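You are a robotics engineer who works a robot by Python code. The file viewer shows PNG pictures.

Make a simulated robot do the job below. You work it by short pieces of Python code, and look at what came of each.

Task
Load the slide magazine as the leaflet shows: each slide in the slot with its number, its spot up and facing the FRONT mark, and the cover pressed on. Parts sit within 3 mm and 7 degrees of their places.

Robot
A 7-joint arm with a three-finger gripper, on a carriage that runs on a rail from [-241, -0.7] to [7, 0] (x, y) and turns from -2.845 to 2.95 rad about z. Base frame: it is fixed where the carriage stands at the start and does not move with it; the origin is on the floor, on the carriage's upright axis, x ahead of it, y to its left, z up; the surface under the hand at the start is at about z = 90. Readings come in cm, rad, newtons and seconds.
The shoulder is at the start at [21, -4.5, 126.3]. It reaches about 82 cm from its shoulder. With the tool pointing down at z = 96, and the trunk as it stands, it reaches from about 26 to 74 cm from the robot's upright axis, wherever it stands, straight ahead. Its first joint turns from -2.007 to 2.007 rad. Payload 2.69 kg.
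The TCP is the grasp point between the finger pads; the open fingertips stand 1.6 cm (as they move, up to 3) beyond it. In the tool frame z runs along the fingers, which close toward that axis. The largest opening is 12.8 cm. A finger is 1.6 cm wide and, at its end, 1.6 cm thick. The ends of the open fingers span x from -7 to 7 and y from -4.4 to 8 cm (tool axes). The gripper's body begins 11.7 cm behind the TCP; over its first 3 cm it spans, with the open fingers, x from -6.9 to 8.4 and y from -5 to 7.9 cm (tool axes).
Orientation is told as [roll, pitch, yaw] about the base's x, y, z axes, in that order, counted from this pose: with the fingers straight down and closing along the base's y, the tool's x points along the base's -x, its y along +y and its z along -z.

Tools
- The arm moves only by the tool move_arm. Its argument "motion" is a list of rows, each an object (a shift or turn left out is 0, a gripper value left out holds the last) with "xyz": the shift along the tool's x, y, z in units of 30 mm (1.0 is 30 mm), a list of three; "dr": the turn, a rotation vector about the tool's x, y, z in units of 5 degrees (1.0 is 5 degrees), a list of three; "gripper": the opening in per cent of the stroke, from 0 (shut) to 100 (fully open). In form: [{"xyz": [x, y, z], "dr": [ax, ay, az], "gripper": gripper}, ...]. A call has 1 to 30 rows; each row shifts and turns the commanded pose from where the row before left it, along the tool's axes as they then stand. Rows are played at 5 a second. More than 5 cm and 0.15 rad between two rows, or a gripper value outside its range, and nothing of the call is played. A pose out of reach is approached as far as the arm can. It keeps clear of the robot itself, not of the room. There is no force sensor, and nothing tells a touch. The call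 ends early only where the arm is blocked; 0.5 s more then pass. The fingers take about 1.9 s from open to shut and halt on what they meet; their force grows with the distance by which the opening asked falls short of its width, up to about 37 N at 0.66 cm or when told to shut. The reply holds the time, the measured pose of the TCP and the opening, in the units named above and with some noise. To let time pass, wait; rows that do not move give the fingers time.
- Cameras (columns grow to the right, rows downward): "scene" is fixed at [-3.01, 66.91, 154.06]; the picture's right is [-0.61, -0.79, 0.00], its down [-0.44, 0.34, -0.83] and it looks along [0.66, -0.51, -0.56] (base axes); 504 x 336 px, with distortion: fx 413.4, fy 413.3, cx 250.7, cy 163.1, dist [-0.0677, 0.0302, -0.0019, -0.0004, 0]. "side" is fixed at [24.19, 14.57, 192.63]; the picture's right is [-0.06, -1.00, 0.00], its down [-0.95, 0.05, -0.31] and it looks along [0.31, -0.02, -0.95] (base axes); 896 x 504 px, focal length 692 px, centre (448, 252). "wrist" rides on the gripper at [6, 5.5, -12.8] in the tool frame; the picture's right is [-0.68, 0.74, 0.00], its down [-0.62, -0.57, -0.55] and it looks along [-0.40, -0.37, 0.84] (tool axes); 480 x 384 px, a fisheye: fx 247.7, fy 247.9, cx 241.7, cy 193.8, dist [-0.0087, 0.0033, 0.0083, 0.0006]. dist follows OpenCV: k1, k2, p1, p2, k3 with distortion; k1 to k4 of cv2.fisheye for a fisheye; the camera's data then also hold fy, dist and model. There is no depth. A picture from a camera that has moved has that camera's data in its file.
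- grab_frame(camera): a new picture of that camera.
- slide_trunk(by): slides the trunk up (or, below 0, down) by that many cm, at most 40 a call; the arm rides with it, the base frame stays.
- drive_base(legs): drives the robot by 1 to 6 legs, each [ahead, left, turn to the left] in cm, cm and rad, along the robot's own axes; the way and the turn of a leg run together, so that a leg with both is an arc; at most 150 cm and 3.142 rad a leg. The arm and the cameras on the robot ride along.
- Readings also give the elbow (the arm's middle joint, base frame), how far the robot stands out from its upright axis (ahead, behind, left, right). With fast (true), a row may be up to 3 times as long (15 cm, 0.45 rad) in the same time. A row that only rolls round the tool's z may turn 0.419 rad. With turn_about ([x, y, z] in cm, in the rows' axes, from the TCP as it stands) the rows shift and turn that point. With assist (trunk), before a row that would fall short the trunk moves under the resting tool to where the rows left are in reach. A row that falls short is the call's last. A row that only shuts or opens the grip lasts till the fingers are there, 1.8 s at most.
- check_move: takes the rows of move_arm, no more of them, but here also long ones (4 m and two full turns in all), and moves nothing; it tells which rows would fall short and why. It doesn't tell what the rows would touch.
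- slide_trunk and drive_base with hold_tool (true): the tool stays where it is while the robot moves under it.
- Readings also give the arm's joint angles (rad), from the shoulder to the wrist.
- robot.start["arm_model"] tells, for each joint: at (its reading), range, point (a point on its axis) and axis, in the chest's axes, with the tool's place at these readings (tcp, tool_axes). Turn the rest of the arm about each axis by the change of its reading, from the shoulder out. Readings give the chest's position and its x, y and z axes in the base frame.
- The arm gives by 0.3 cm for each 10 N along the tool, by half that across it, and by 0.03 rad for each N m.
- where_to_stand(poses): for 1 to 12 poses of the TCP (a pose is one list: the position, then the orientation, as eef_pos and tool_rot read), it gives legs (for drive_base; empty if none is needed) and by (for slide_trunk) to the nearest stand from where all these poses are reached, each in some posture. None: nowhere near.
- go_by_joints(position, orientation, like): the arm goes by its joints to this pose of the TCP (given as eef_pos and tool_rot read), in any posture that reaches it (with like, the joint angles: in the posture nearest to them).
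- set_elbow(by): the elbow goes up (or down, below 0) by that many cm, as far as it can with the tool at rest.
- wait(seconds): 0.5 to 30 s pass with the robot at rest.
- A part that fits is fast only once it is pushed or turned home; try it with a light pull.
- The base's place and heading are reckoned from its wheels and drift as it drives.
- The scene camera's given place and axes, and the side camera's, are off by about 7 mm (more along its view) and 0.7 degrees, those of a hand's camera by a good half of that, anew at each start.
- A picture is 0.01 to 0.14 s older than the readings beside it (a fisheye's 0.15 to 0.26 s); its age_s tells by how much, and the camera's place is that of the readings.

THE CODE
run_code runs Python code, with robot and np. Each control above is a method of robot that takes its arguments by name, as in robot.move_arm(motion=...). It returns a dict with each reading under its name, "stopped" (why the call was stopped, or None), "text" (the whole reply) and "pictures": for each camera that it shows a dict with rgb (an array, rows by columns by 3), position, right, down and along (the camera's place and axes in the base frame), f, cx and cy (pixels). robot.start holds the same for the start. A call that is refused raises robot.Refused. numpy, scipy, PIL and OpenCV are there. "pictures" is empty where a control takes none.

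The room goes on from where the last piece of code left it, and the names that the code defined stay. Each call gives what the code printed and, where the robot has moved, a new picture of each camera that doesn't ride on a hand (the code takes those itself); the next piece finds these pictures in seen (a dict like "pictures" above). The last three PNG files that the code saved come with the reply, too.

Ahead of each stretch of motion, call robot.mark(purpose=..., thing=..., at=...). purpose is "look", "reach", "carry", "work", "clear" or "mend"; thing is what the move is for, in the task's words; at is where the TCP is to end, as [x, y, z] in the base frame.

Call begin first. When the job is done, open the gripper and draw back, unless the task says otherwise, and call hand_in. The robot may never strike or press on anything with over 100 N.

Request:
begin()

```text
The code runs in /workdir/runs/start0.
clock: 0.0
eef_pos: [56.71, -16.76, 123.6]
tool_rot: [0.001, 0.001, 0.0]
opening: 12.82
joint angles: [0.291, 0.04, 0.394, 1.403, -0.476, 1.604, -0.808]
elbow: [34.64, -9.02, 153.63]
trunk travel left (down, up): [-90.0, 9.0]
robot x, y, heading: [0.02, 0.09, -0.002]
stands out: [64.8, 262.0, 23.5, 22.7]
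chest position: [0.01, 0.06, 128.28]
chest axes: [[1.0, 0.0, 0.0], [0.0, 1.0, 0.0], [0.0, 0.0, 1.0]]
at 0 s; pictures: scene, side
```

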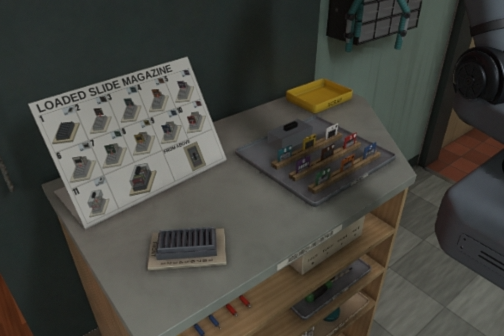

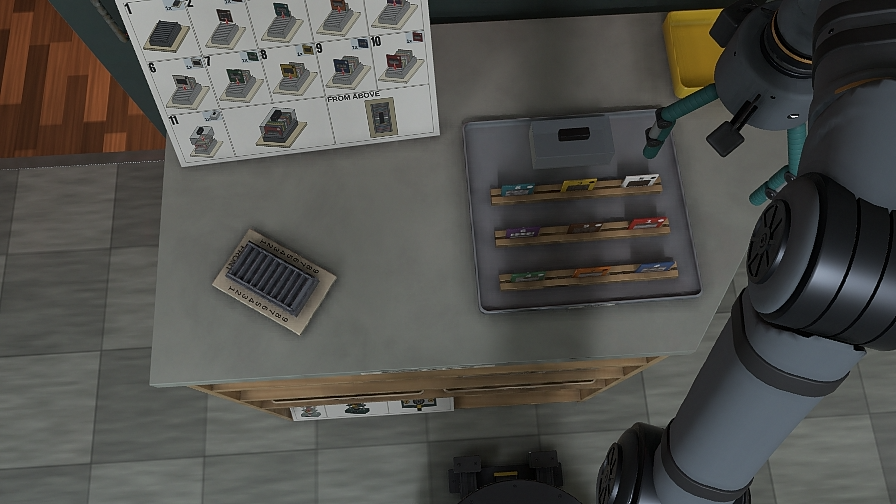

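```python
from PIL import Image
import cv2
print(robot.start.keys())
print(robot.start['text'])
print(robot.start['arm_model'])
pics=robot.start['pictures']
for k,v in pics.items():
    print(k,{a:(b if a!='rgb' else b.shape) for a,b in v.items()})
def crop(p,x0,y0,x1,y1,s,name):
    im=p['rgb'] if isinstance(p,dict) else p
    c=cv2.resize(im[y0:y1,x0:x1],None,fx=s,fy=s,interpolation=cv2.INTER_CUBIC)
    Image.fromarray(c).save(name)
crop(pics['side'],110,0,450,175,4,'a.png')
crop(pics['side'],450,95,720,320,5,'b.png')
crop(pics['side'],200,215,350,345,8,'c.png')
```

```text
dict_keys(['stopped', 'text', 'clock', 'eef_pos', 'tool_rot', 'opening', 'joint angles', 'elbow', 'trunk travel left (down, up)', 'robot x, y, heading', 'stands out', 'chest position', 'chest axes', 'pictures', 'arm_model'])
clock: 0.0
eef_pos: [56.71, -16.76, 123.6]
tool_rot: [0.001, 0.001, 0.0]
opening: 12.82
joint angles: [0.291, 0.04, 0.394, 1.403, -0.476, 1.604, -0.808]
elbow: [34.64, -9.02, 153.63]
trunk travel left (down, up): [-90.0, 9.0]
robot x, y, heading: [0.02, 0.09, -0.002]
stands out: [64.8, 262.0, 23.5, 22.7]
chest position: [0.01, 0.06, 128.28]
chest axes: [[1.0, 0.0, 0.0], [0.0, 1.0, 0.0], [0.0, 0.0, 1.0]]
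{'at': [0.29077, 0.04032, 0.39375, 1.40394, -0.47735, 1.60431, -0.80826], 'range': [[-1.95477, 1.95477], [-2.35619, 2.35619], [-0.31416, 2.70526], [0.03491, 2.56563], [-2.86234, 2.86234], [-2.86234, 2.86234], [-3.00197, 3.00197]], 'point': [[6.0, 0.0, -10.0], [21.04, -4.5, -2.0], [21.04, -4.5, 0.0], [34.53, -9.14, 25.17], [42.15, -11.76, 26.92], [56.76, -16.78, 23.35], [56.76, -16.78, 16.35]], 'axis': [[0.0, 0.0, -1.0], [0.0, 0.0, -1.0], [0.3251, 0.9457, 0.0], [0.3251, 0.9457, 0.0], [0.9214, -0.3167, -0.2251], [0.6262, 0.5981, -0.5002], [0.0, 0.0, -1.0]], 'slides': [False, False, False, False, False, False, False], 'tcp': [56.76, -16.78, -4.65], 'tool_axes': [[-1.0, 0.0001, 0.0], [0.0001, 1.0, 0.0], [0.0, 0.0, -1.0]]}
scene {'position': array([ -3.01,  66.91, 154.06]), 'right': array([-0.611 , -0.7916,  0.    ]), 'down': array([-0.4443,  0.3429, -0.8277]), 'along': array([ 0.6552, -0.5057, -0.5612]), 'f': 413.4, 'cx': 250.7, 'cy': 163.1, 'fy': 413.3, 'dist': array([-0.0677,  0.0302, -0.0019, -0.0004,  0.    ]), 'model': 'radial', 'age_s': 0.023, 'rgb': (336, 504, 3)}
wrist {'position': array([ 50.72, -11.39, 136.5 ]), 'right': array([ 6.769e-01,  7.360e-01, -7.000e-04]), 'down': array([ 0.6157, -0.5658,  0.5485]), 'along': array([ 0.4034, -0.3717, -0.8361]), 'f': 247.7, 'cx': 241.7, 'cy': 193.8, 'fy': 247.9, 'dist': array([-0.0087,  0.0033,  0.0083,  0.0006]), 'model': 'fisheye', 'age_s': 0.197, 'rgb': (384, 480, 3)}
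side {'position': array([ 24.19,  14.57, 192.63]), 'right': array([-0.0556, -0.9985,  0.    ]), 'down': array([-0.9505,  0.0529, -0.3061]), 'along': array([ 0.3056, -0.017 , -0.952 ]), 'f': 692.4, 'cx': 448.0, 'cy': 252.0, 'age_s': 0.043, 'rgb': (504, 896, 3)}
at 0 s; pictures: a.png, b.png, c.png
```

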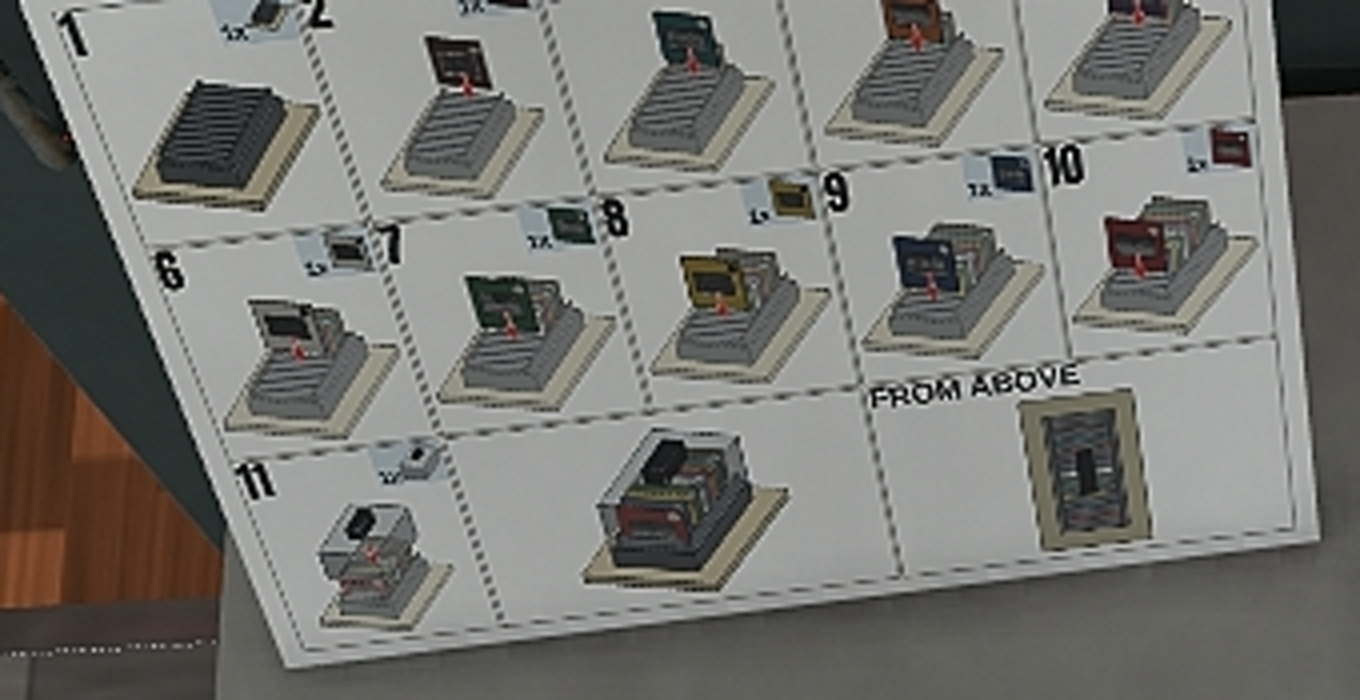

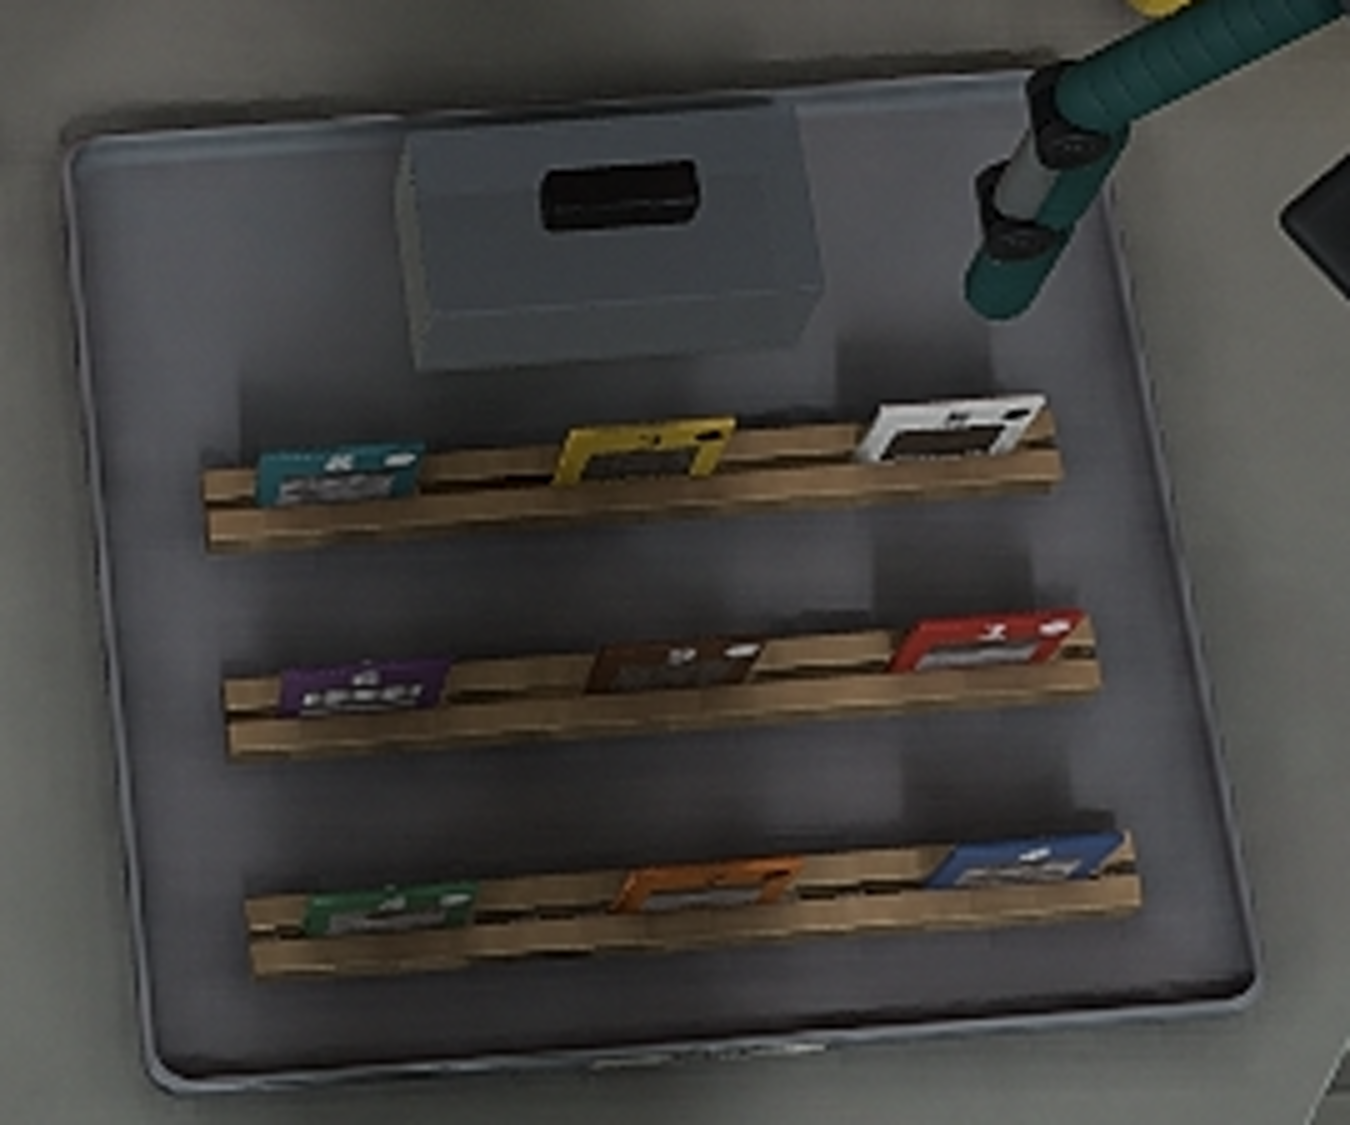

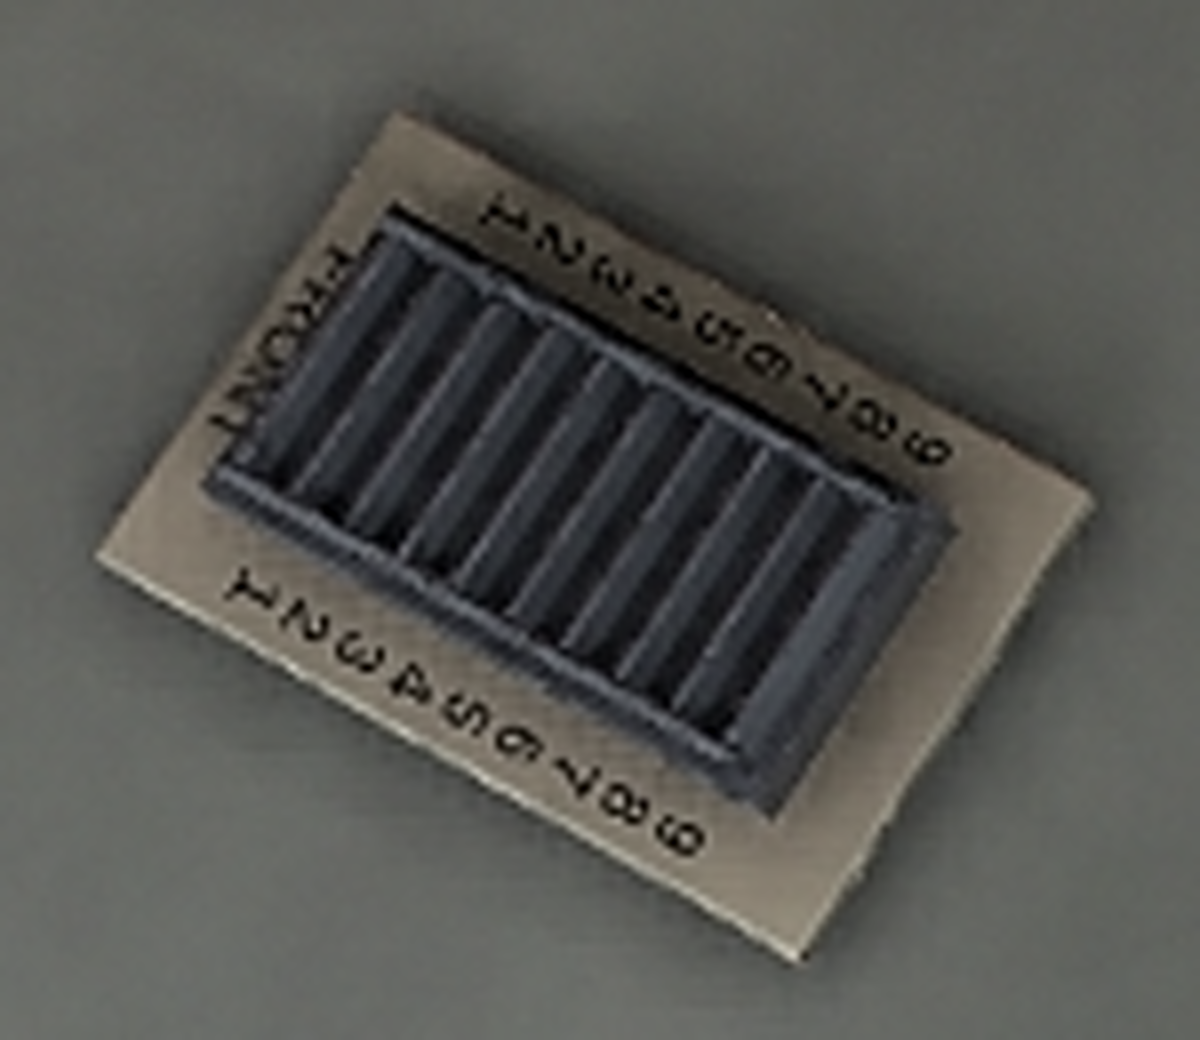

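```python
crop(pics['scene'],20,50,240,235,6,'a.png')
crop(pics['scene'],230,95,410,215,8,'b.png')
crop(pics['wrist'],0,0,480,384,3,'c.png')
```

```text
at 0 s; pictures: a.png, b.png, c.png
```

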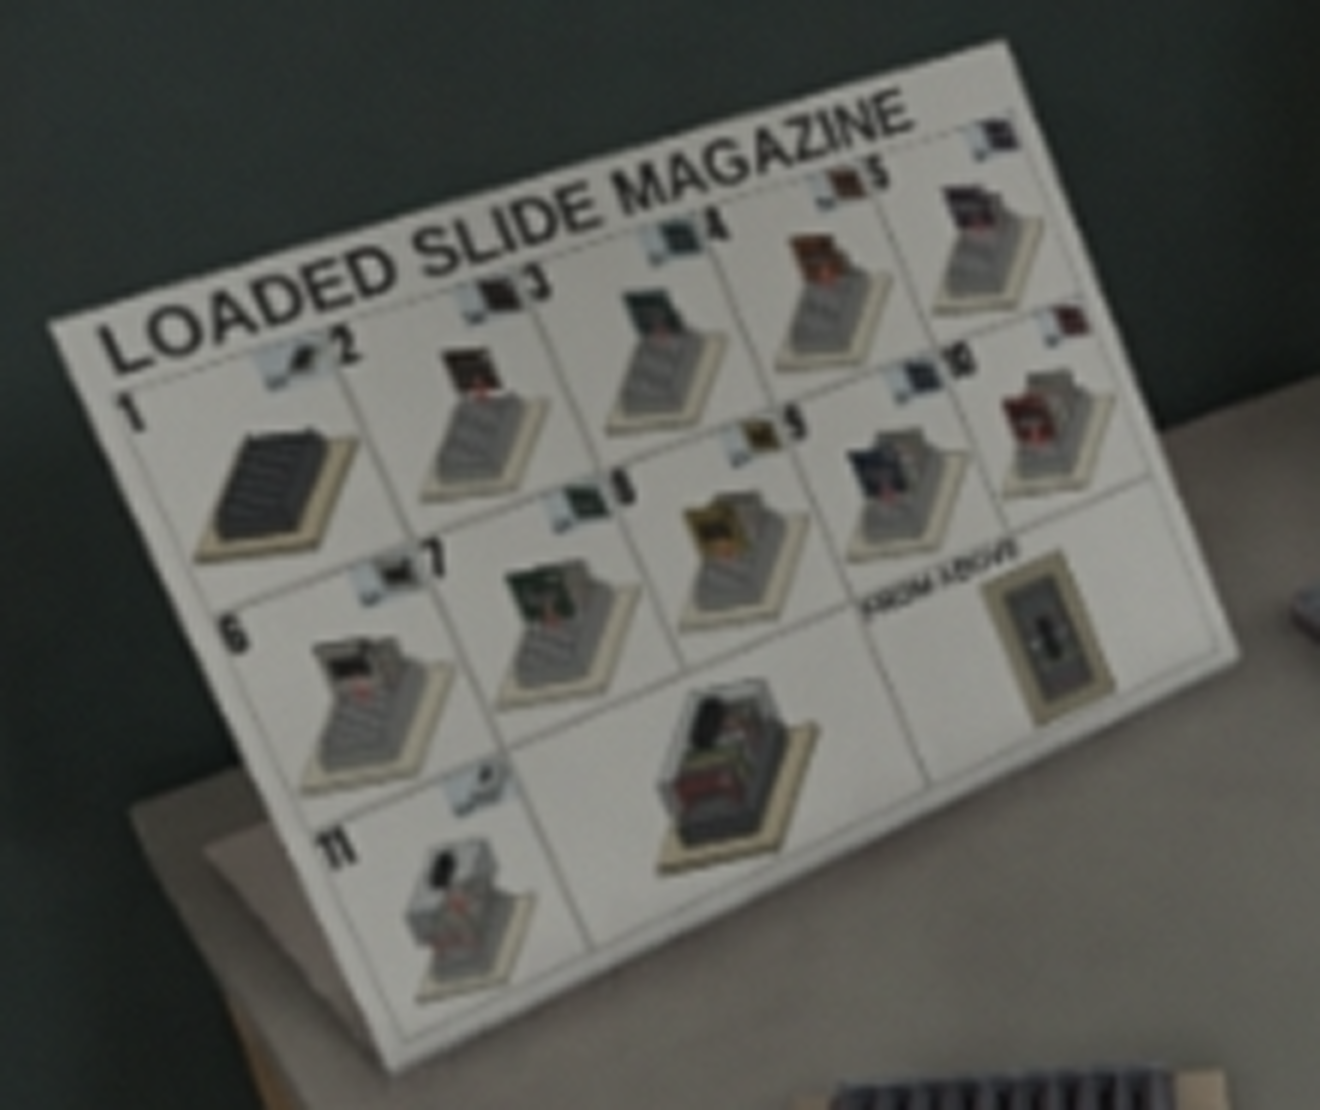

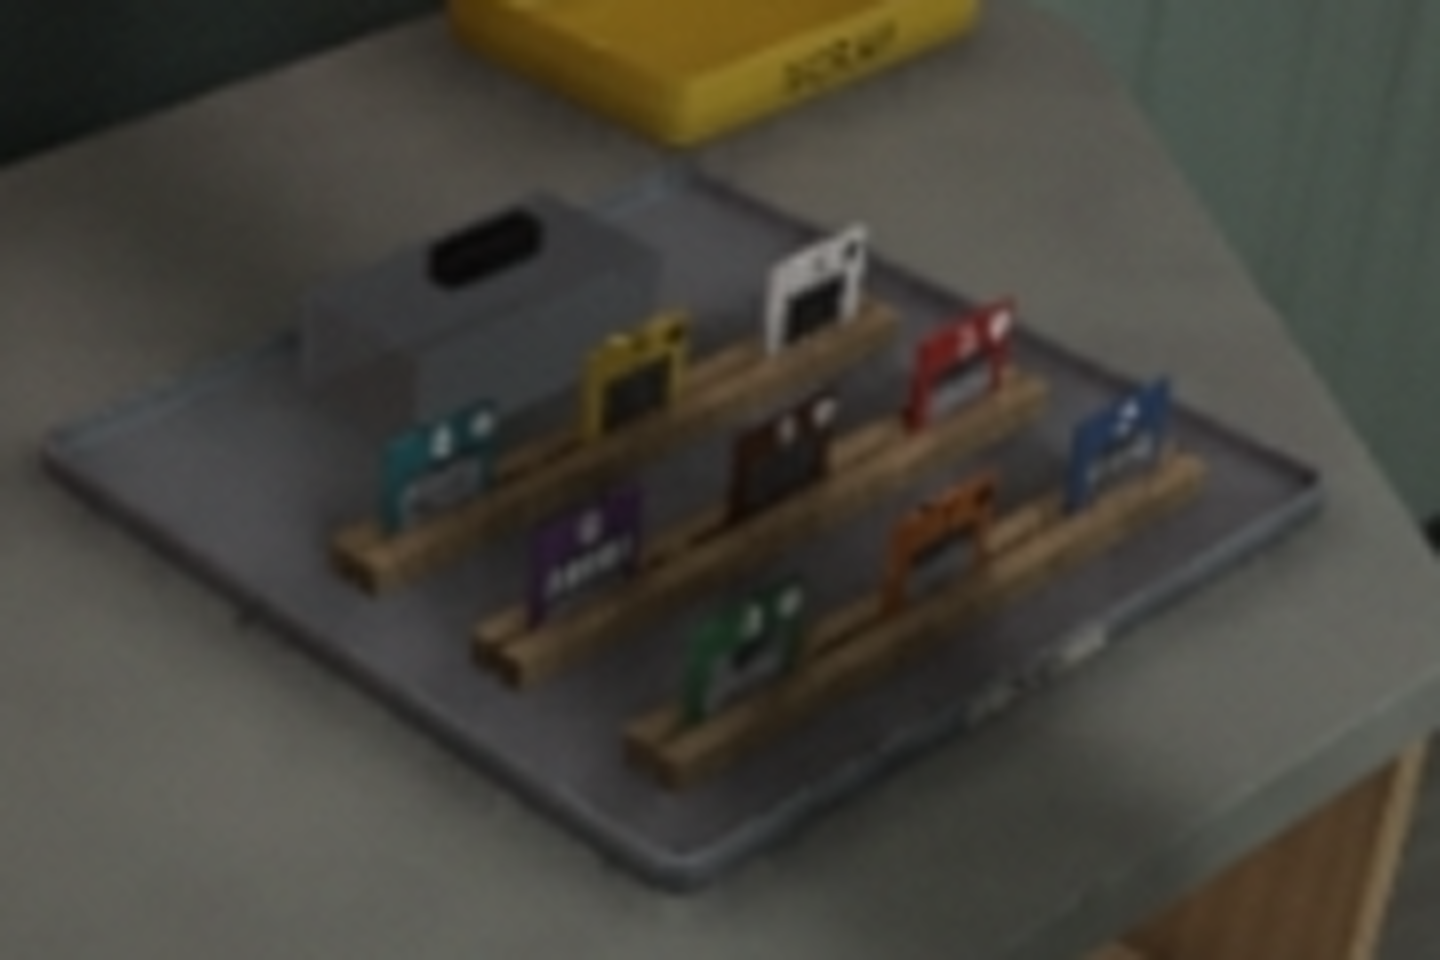

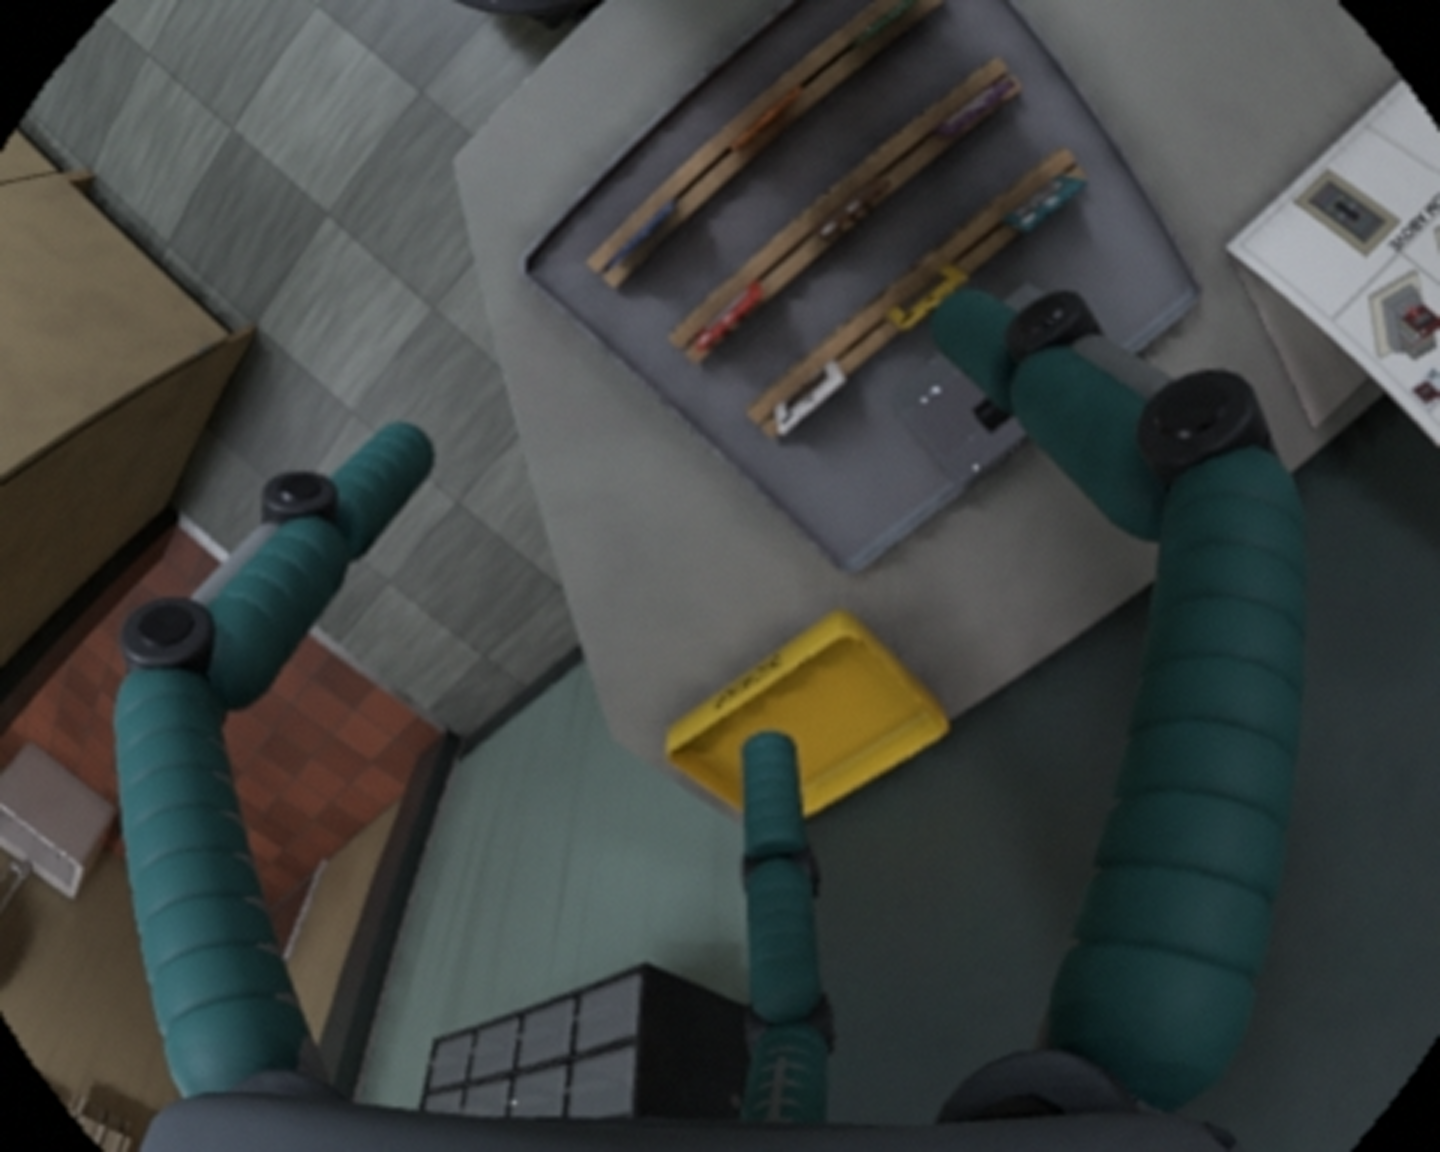

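```python
from scipy.spatial.transform import Rotation as Rot
from scipy.optimize import least_squares
import pickle, time
def avg(cam,n=8):
    ims=[];ps=[]
    for i in range(n):
        r=robot.grab_frame(camera=cam)
        p=r['pictures'][cam]; ims.append(p['rgb'].astype(np.float32)); ps.append(p)
    q=dict(ps[-1]); q['f32']=np.mean(ims,0); q['rgb']=np.clip(q['f32']+.5,0,255).astype(np.uint8)
    q['r']={k:v for k,v in r.items() if k!='pictures'}
    q['all']=[{k:p[k] for k in ('position','right','down','along')} for p in ps]
    return q,ims
r=robot.grab_frame(camera='side'); print(r['text'], r.keys())
S0,ims=avg('side',10); print(np.std(ims,0).mean())
C0,ims=avg('scene',10); print(np.std(ims,0).mean())
W0,ims=avg('wrist',10); print(np.std(ims,0).mean()); print(W0['all'][:4]); print(W0['r'])
def enh(im,g=0.7):
    im=im.astype(np.float32); im=im/np.percentile(im,99.8); return (np.clip(im,0,1)**g*255).astype(np.uint8)
def crop(p,x0,y0,x1,y1,s,name,g=0.75,grid=0):
    im=p.get('f32',p['rgb']) if isinstance(p,dict) else p
    c=cv2.resize(im[y0:y1,x0:x1].astype(np.float32),None,fx=s,fy=s,interpolation=cv2.INTER_CUBIC)
    c=enh(np.clip(c,0,255),g)
    if grid:
        for x in range((x0//grid+1)*grid,x1,grid):
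            X=int((x-x0+.5)*s); cv2.line(c,(X,0),(X,8),(255,255,0),1); cv2.putText(c,str(x),(X-12,20),0,0.4,(255,255,0),1)
        for y in range((y0//grid+1)*grid,y1,grid):
            Y=int((y-y0+.5)*s); cv2.line(c,(0,Y),(8,Y),(255,255,0),1); cv2.putText(c,str(y),(10,Y+4),0,0.4,(255,255,0),1)
    if name: Image.fromarray(c).save(name)
    return c
crop(C0,260,110,400,205,10,'a.png')
crop(C0,135,215,240,280,12,'b.png')
crop(S0,480,165,690,300,7,'c.png')
```

```text
taken dict_keys(['stopped', 'text', 'taken', 'pictures'])
0.71402764
0.70620894
3.849806
[{'position': array([ 50.72, -11.39, 136.5 ]), 'right': array([ 6.769e-01,  7.360e-01, -7.000e-04]), 'down': array([ 0.6157, -0.5658,  0.5485]), 'along': array([ 0.4034, -0.3717, -0.8361])}, {'position': array([ 50.72, -11.39, 136.5 ]), 'right': array([ 6.769e-01,  7.360e-01, -7.000e-04]), 'down': array([ 0.6157, -0.5658,  0.5485]), 'along': array([ 0.4034, -0.3717, -0.8361])}, {'position': array([ 50.72, -11.39, 136.5 ]), 'right': array([ 6.769e-01,  7.360e-01, -7.000e-04]), 'down': array([ 0.6157, -0.5658,  0.5485]), 'along': array([ 0.4034, -0.3717, -0.8361])}, {'position': array([ 50.72, -11.39, 136.5 ]), 'right': array([ 6.769e-01,  7.360e-01, -7.000e-04]), 'down': array([ 0.6157, -0.5658,  0.5485]), 'along': array([ 0.4034, -0.3717, -0.8361])}]
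{'stopped': None, 'text': 'taken', 'taken': ''}
at 0 s; pictures: a.png, b.png, c.png
```

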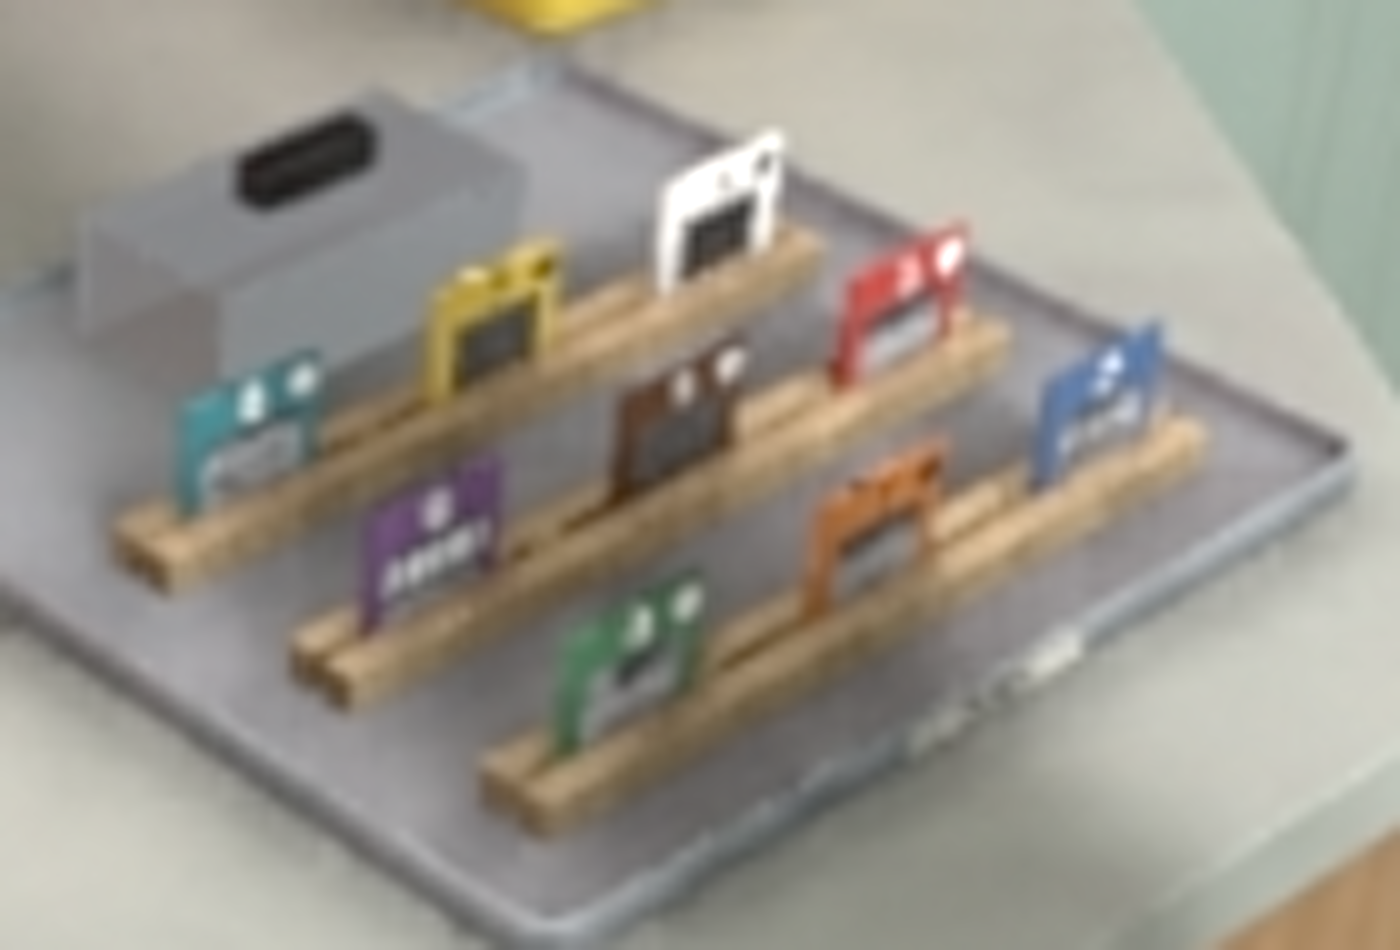

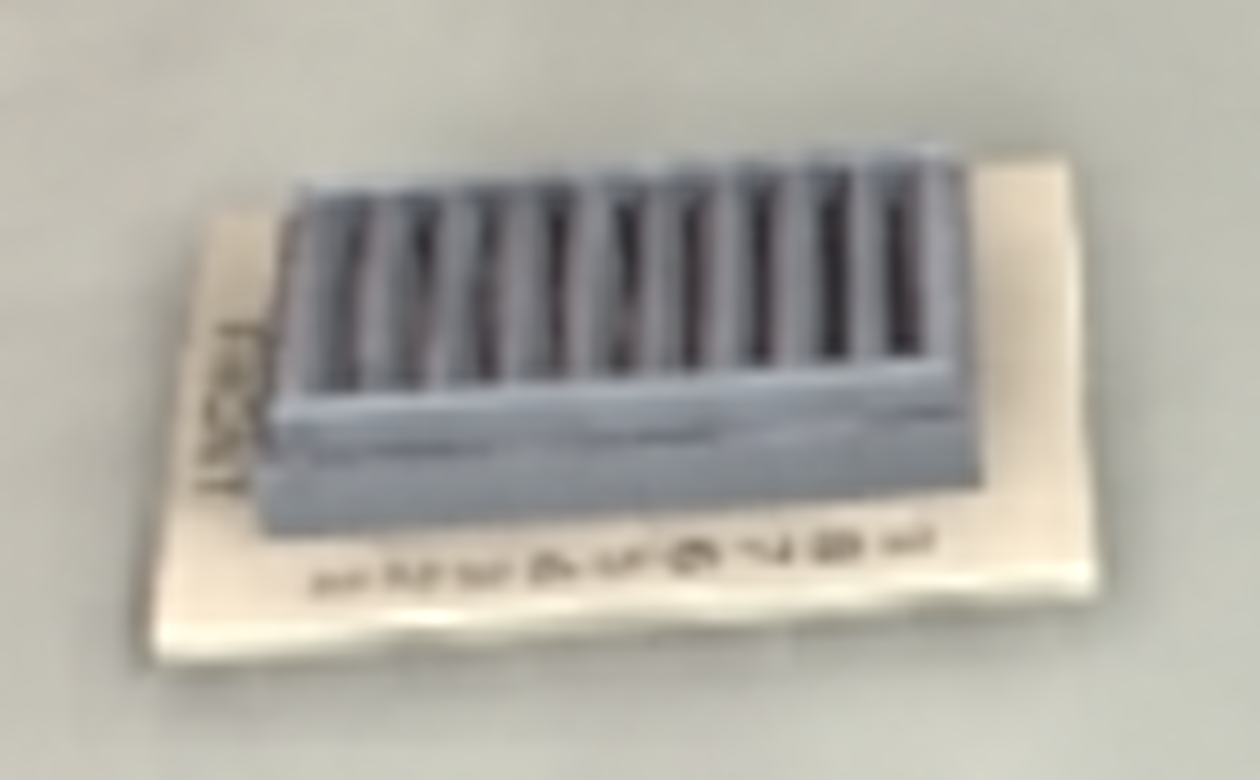

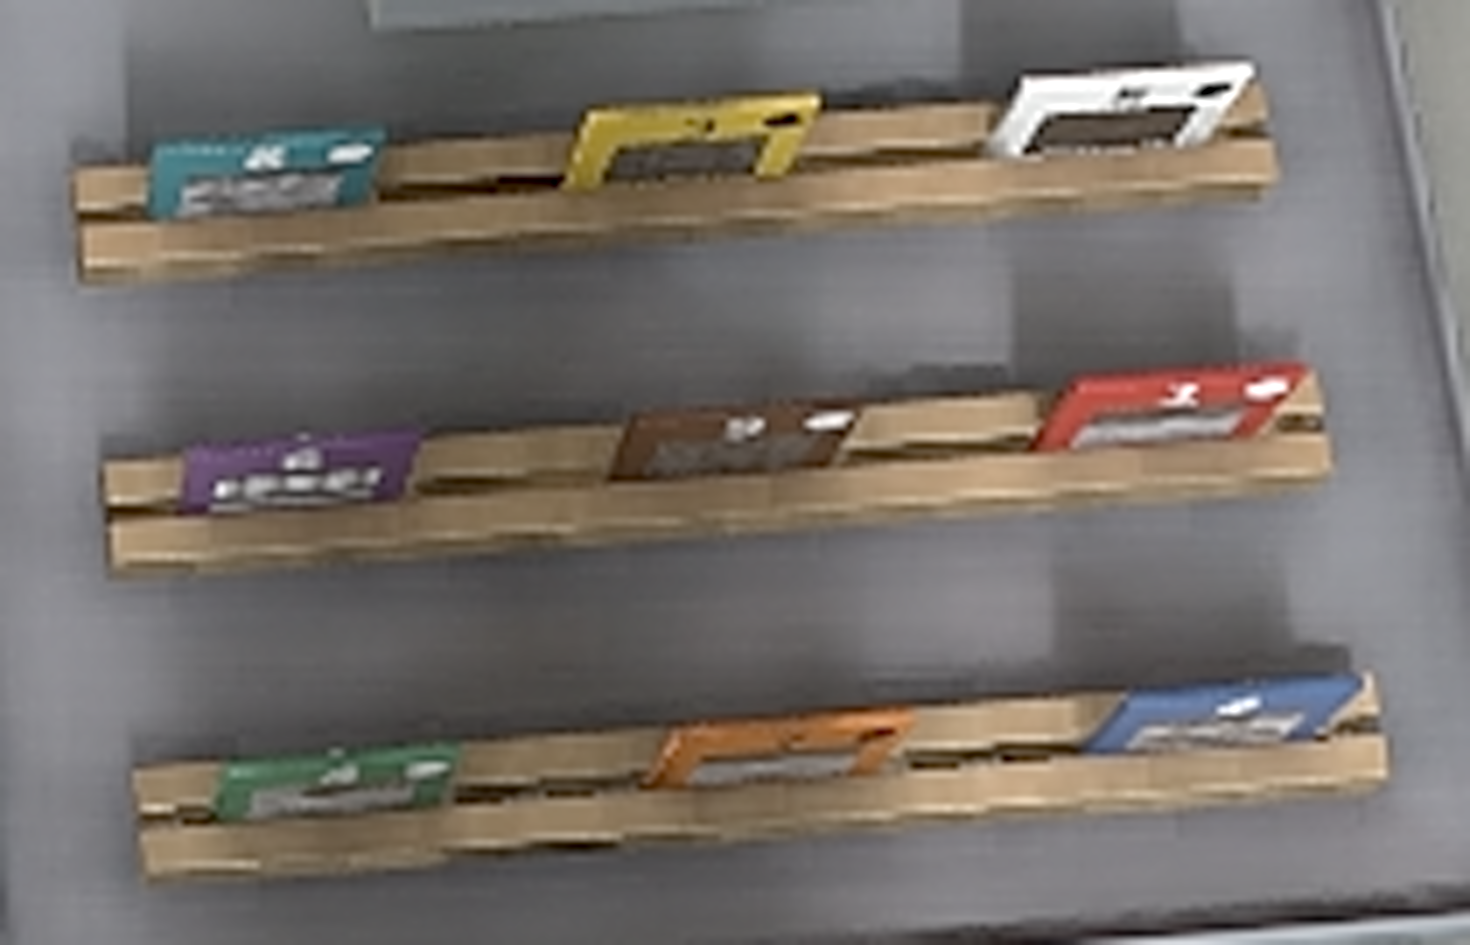

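```python
def camR(p): 
    R=np.array([p['right'],p['down'],p['along']],float).T
    U,_,Vt=np.linalg.svd(R); return U@Vt
def projc(p,Pc):
    Pc=np.atleast_2d(Pc); f=p['f']; fy=p.get('fy',f); m=p.get('model')
    if m=='fisheye':
        r=np.hypot(Pc[:,0],Pc[:,1]); th=np.arctan2(r,Pc[:,2]); k=p['dist']
        td=th*(1+k[0]*th**2+k[1]*th**4+k[2]*th**6+k[3]*th**8); s=td/np.maximum(r,1e-9)
        x=Pc[:,0]*s; y=Pc[:,1]*s
    else:
        x=Pc[:,0]/Pc[:,2]; y=Pc[:,1]/Pc[:,2]
        if m=='radial':
            k1,k2,p1,p2,k3=p['dist']; r2=x*x+y*y; d=1+k1*r2+k2*r2**2+k3*r2**3
            x,y=x*d+2*p1*x*y+p2*(r2+2*x*x), y*d+p1*(r2+2*y*y)+2*p2*x*y
    return np.stack([f*x+p['cx'],fy*y+p['cy']],1)
def proj(p,P):
    return projc(p,(np.atleast_2d(P)-p['position'])@camR(p))
def rayc(p,uv):
    uv=np.atleast_2d(np.array(uv,float)); f=p['f']; fy=p.get('fy',f); m=p.get('model')
    x=(uv[:,0]-p['cx'])/f; y=(uv[:,1]-p['cy'])/fy
    if m=='fisheye':
        td=np.hypot(x,y); th=td.copy(); k=p['dist']
        for _ in range(20): th=td/(1+k[0]*th**2+k[1]*th**4+k[2]*th**6+k[3]*th**8)
        s=np.sin(th)/np.maximum(td,1e-9); d=np.stack([x*s,y*s,np.cos(th)],1)
    else:
        if m=='radial':
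            q=cv2.undistortPoints(np.stack([x,y],1)[:,None],np.eye(3),np.array(p['dist'],float))[:,0]; x,y=q[:,0],q[:,1]
        d=np.stack([x,y,np.ones_like(x)],1); d/=np.linalg.norm(d,axis=1)[:,None]
    return d
def ray(p,uv): return rayc(p,uv)@camR(p).T
def onz(p,uv,z):
    d=ray(p,uv); return p['position']+d*((z-p['position'][2])/d[:,2])[:,None]
def tri(obs):
    A=np.zeros((3,3));b=np.zeros(3)
    for p,uv in obs:
        d=ray(p,uv)[0]; M=np.eye(3)-np.outer(d,d); A+=M; b+=M@p['position']
    P=np.linalg.solve(A,b); return P,[np.round(proj(p,P)[0]-uv,1) for p,uv in obs]
def cp(x0,y0,s): return lambda X,Y: np.array([x0+X/s,y0+Y/s])
s1=cp(480,165,7); c1=cp(260,110,10); s2=cp(200,215,8); c2=cp(135,215,12); s3=cp(450,95,5); c3=cp(230,95,8)
OB={}
for n,a,b,c,d in [(8,(152,142),(385,128),(178,405),(318,345)),(3,(585,103),(822,92),(432,290),(562,236)),(5,(1022,76),(1255,62),(662,180),(783,128)),
 (6,(185,442),(425,428),(368,510),(507,452)),(9,(630,415),(867,402),(620,392),(748,332)),(1,(1075,378),(1313,363),(848,272),(968,220)),
 (4,(225,762),(465,745),(562,630),(703,568)),(7,(677,727),(918,708),(818,497),(946,440)),(2,(1125,692),(1368,675),(1045,375),(1163,320))]:
    OB[f's{n}L']={'side':s1(*a),'scene':c1(*c)}; OB[f's{n}R']={'side':s1(*b),'scene':c1(*d)}
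for n,a,b in [('bA',(400,110),(205,210)),('bB',(1095,497),(1068,158)),('bC',(800,962),(1098,585)),('bD',(97,553),(155,650)),
  ('mA',(392,212),(298,185)),('mD',(222,462),(275,410)),('mC',(738,755),(950,368)),('mB',(900,505),(945,150))]:
    OB[n]={'side':s2(*a),'scene':c2(*b)}
for n,a,b in [('cNL',(428,315),(220,295)),('cNR',(822,288),(528,168)),('cFL',(408,132),(82,215)),('cFR',(793,105),(378,90))]:
    OB[n]={'side':s3(*a),'scene':c1(*b)}
CAM={'side':S0,'scene':C0}
np.set_printoptions(precision=2,suppress=True,linewidth=160)
for k,o in OB.items():
    print(k,*tri([(CAM[c],uv) for c,uv in o.items()]))
crop(W0,180,0,400,200,6,'a.png')
```

```text
s8L [66.02  4.18 94.96] [array([-1.1, -1.4]), array([1. , 0.4])]
s8R [66.11 -0.95 94.87] [array([-1.1, -1.4]), array([0.9, 0.3])]
s3L [66.4  -5.42 94.88] [array([-0.8, -1. ]), array([0.7, 0.2])]
s3R [ 66.46 -10.67  94.73] [array([-0.9, -1.2]), array([0.8, 0.3])]
s5L [ 66.56 -14.97  95.02] [array([-1.3, -1.7]), array([1.1, 0.3])]
s5R [ 66.57 -20.14  95.04] [array([-1.2, -1.5]), array([1. , 0.3])]
s6L [58.86  4.04 95.36] [array([-0.9, -1.2]), array([0.8, 0.3])]
s6R [59.05 -1.16 94.96] [array([-1. , -1.3]), array([0.9, 0.3])]
s9L [59.11 -5.52 95.09] [array([-1.2, -1.6]), array([1.1, 0.3])]
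s9R [ 59.16 -10.63  95.03] [array([-1.3, -1.7]), array([1.2, 0.3])]
s1L [ 59.45 -15.08  95.19] [array([-1.6, -2. ]), array([1.3, 0.4])]
s1R [ 59.54 -20.32  95.01] [array([-1.4, -1.8]), array([1.2, 0.3])]
s4L [51.86  3.88 95.42] [array([-1.6, -2.1]), array([1.5, 0.5])]
s4R [52.02 -1.25 95.03] [array([-1.4, -1.8]), array([1.3, 0.4])]
s7L [52.12 -5.66 95.32] [array([-1.6, -2.1]), array([1.4, 0.4])]
s7R [ 52.32 -10.88  94.92] [array([-1.3, -1.7]), array([1.2, 0.3])]
s2L [ 52.42 -15.13  95.25] [array([-1.7, -2.3]), array([1.5, 0.4])]
s2R [ 52.56 -20.4   94.98] [array([-1.6, -2.1]), array([1.4, 0.3])]
bA [62.56 43.55 90.67] [array([-0.6, -0.6]), array([0.5, 0.2])]
bB [54.04 30.1  90.61] [array([-1. , -1.1]), array([1. , 0.4])]
bC [45.3  35.62 90.49] [array([-0.7, -0.8]), array([0.7, 0.3])]
bD [53.86 49.01 90.43] [array([-0., -0.]), array([0., 0.])]
mA [59.53 42.89 93.21] [array([-0.5, -0.4]), array([0.4, 0.2])]
mD [54.69 45.83 93.4 ] [array([-0.4, -0.4]), array([0.4, 0.2])]
mC [48.64 36.21 93.32] [array([-0.7, -0.8]), array([0.7, 0.3])]
mB [53.25 33.27 93.24] [array([-0.7, -0.7]), array([0.6, 0.3])]
cNL [70.78 -1.57 94.01] [array([-1.2, -1.5]), array([1. , 0.4])]
cNR [ 71.14 -14.11  93.7 ] [array([-1.1, -1.3]), array([0.9, 0.3])]
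cFL [77.22 -1.67 93.71] [array([-0.6, -0.7]), array([0.5, 0.2])]
cFR [ 77.65 -14.06  93.6 ] [array([-1. , -1.2]), array([0.8, 0.3])]
at 0 s; pictures: a.png
```

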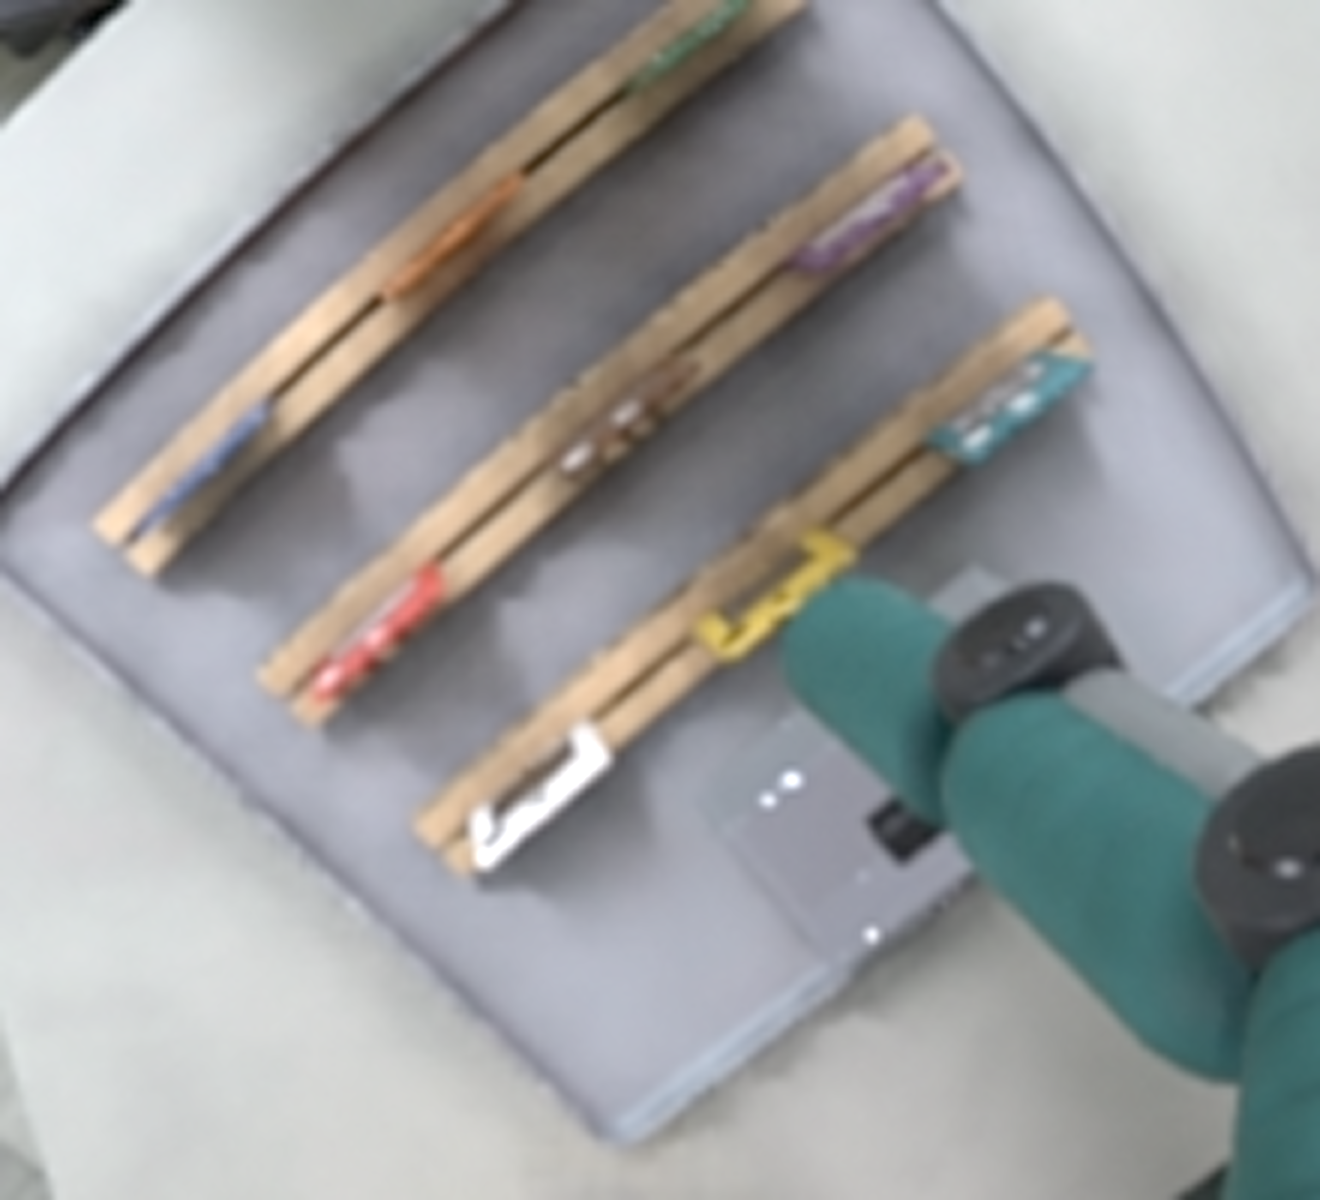

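```python
R0=np.diag([-1.,1,-1])
def Rof(rpy): return Rot.from_euler('xyz',rpy).as_matrix()@R0
def rpyof(R): return Rot.from_matrix(R@R0).as_euler('xyz')
def Ry(deg): return Rof([0,0,np.radians(deg)])
hnd,_=tri([(S0,s3(620,182)),(C0,c1(305,148))]); print('handle',hnd,_)
for nm,uv in [('leafBL',(181,166)),('leafBR',(439,135)),('tabFL',(150,385)),('tabFR',(697,352))]: print(nm,onz(S0,uv,90))
def chk(p,yaw,fromp=None,fromyaw=0):
    fromp=np.array(robot.start['eef_pos']); R=Ry(0)
    rows=[{'xyz':list(R.T@(np.array(p)-fromp)/3),'dr':[0,0,-yaw/5]}]
    return robot.check_move(motion=rows)
for p,y in [([59,-8,97],91),([66.5,-17.5,97],91),([66,1.6,97],91),([52,-18,97],-89),([54,39.5,98],-32),([54,39.5,108],-32),([74.4,-7.9,97],91),([74.4,-7.9,97],31),([74.4,-7.9,104],31),([74.4,-7.9,97],-89)]:
    print(p,y,chk(p,y)['text'])
print(robot.where_to_stand(poses=[[74.4,-7.9,97,0,0,-1.55],[74.4,-7.9,104,0,0,-1.55],[54,39.5,98,0,0,-0.56],[52,-18,97,0,0,1.59]]))
```

```text
handle [74.43 -7.9  95.05] [array([-0.8, -1. ]), array([0.6, 0.2])]
leafBL [[74.17 55.16 90.  ]]
leafBR [[77.42 13.09 90.  ]]
tabFL [[39.11 57.51 90.  ]]
tabFR [[ 39.47 -23.39  90.  ]]
[59, -8, 97] 91 every row is in reach
[66.5, -17.5, 97] 91 every row is in reach
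[66, 1.6, 97] 91 every row is in reach
[52, -18, 97] -89 every row is in reach
[54, 39.5, 98] -32 every row is in reach
[54, 39.5, 108] -32 every row is in reach
[74.4, -7.9, 97] 91 would fall short: row 1 (row 1: the arm is stretched; short by 1.1 cm and 0.052 rad; no clear posture reaches the last pose from here; it does with the tool turned by [0.0, -0.262, 0.0] rad about the base axes; with assist the robot looks for a place from which the rows are in reach)
[74.4, -7.9, 97] 31 would fall short: row 1 (row 1: the arm is stretched; short by 1.3 cm and 0.017 rad; no clear posture reaches the last pose from here; it does with the tool turned by [-0.227, -0.14, 0.0] rad about the base axes; with assist the robot looks for a place from which the rows are in reach)
[74.4, -7.9, 104] 31 would fall short: row 1 (row 1: the arm is stretched; short by 1.2 cm and 0.017 rad; no clear posture reaches the last pose from here; it does with the tool turned by [-0.227, -0.14, 0.0] rad about the base axes; with assist the robot looks for a place from which the rows are in reach)
[74.4, -7.9, 97] -89 would fall short: row 1 (row 1: the arm is stretched; short by 1.1 cm and 0.052 rad; no clear posture reaches the last pose from here; it does with the tool turned by [0.192, -0.175, 0.0] rad about the base axes; with assist the robot looks for a place from which the rows are in reach)
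{'stopped': None, 'text': 'legs: [[6.76, 0.02, 0.0], [0.0, 0.0, 0.262]]\nby: 0.0', 'legs': [[6.76, 0.02, 0.0], [0.0, 0.0, 0.262]], 'by': 0.0, 'pictures': {}}
at 0 s; pictures: scene, side
```

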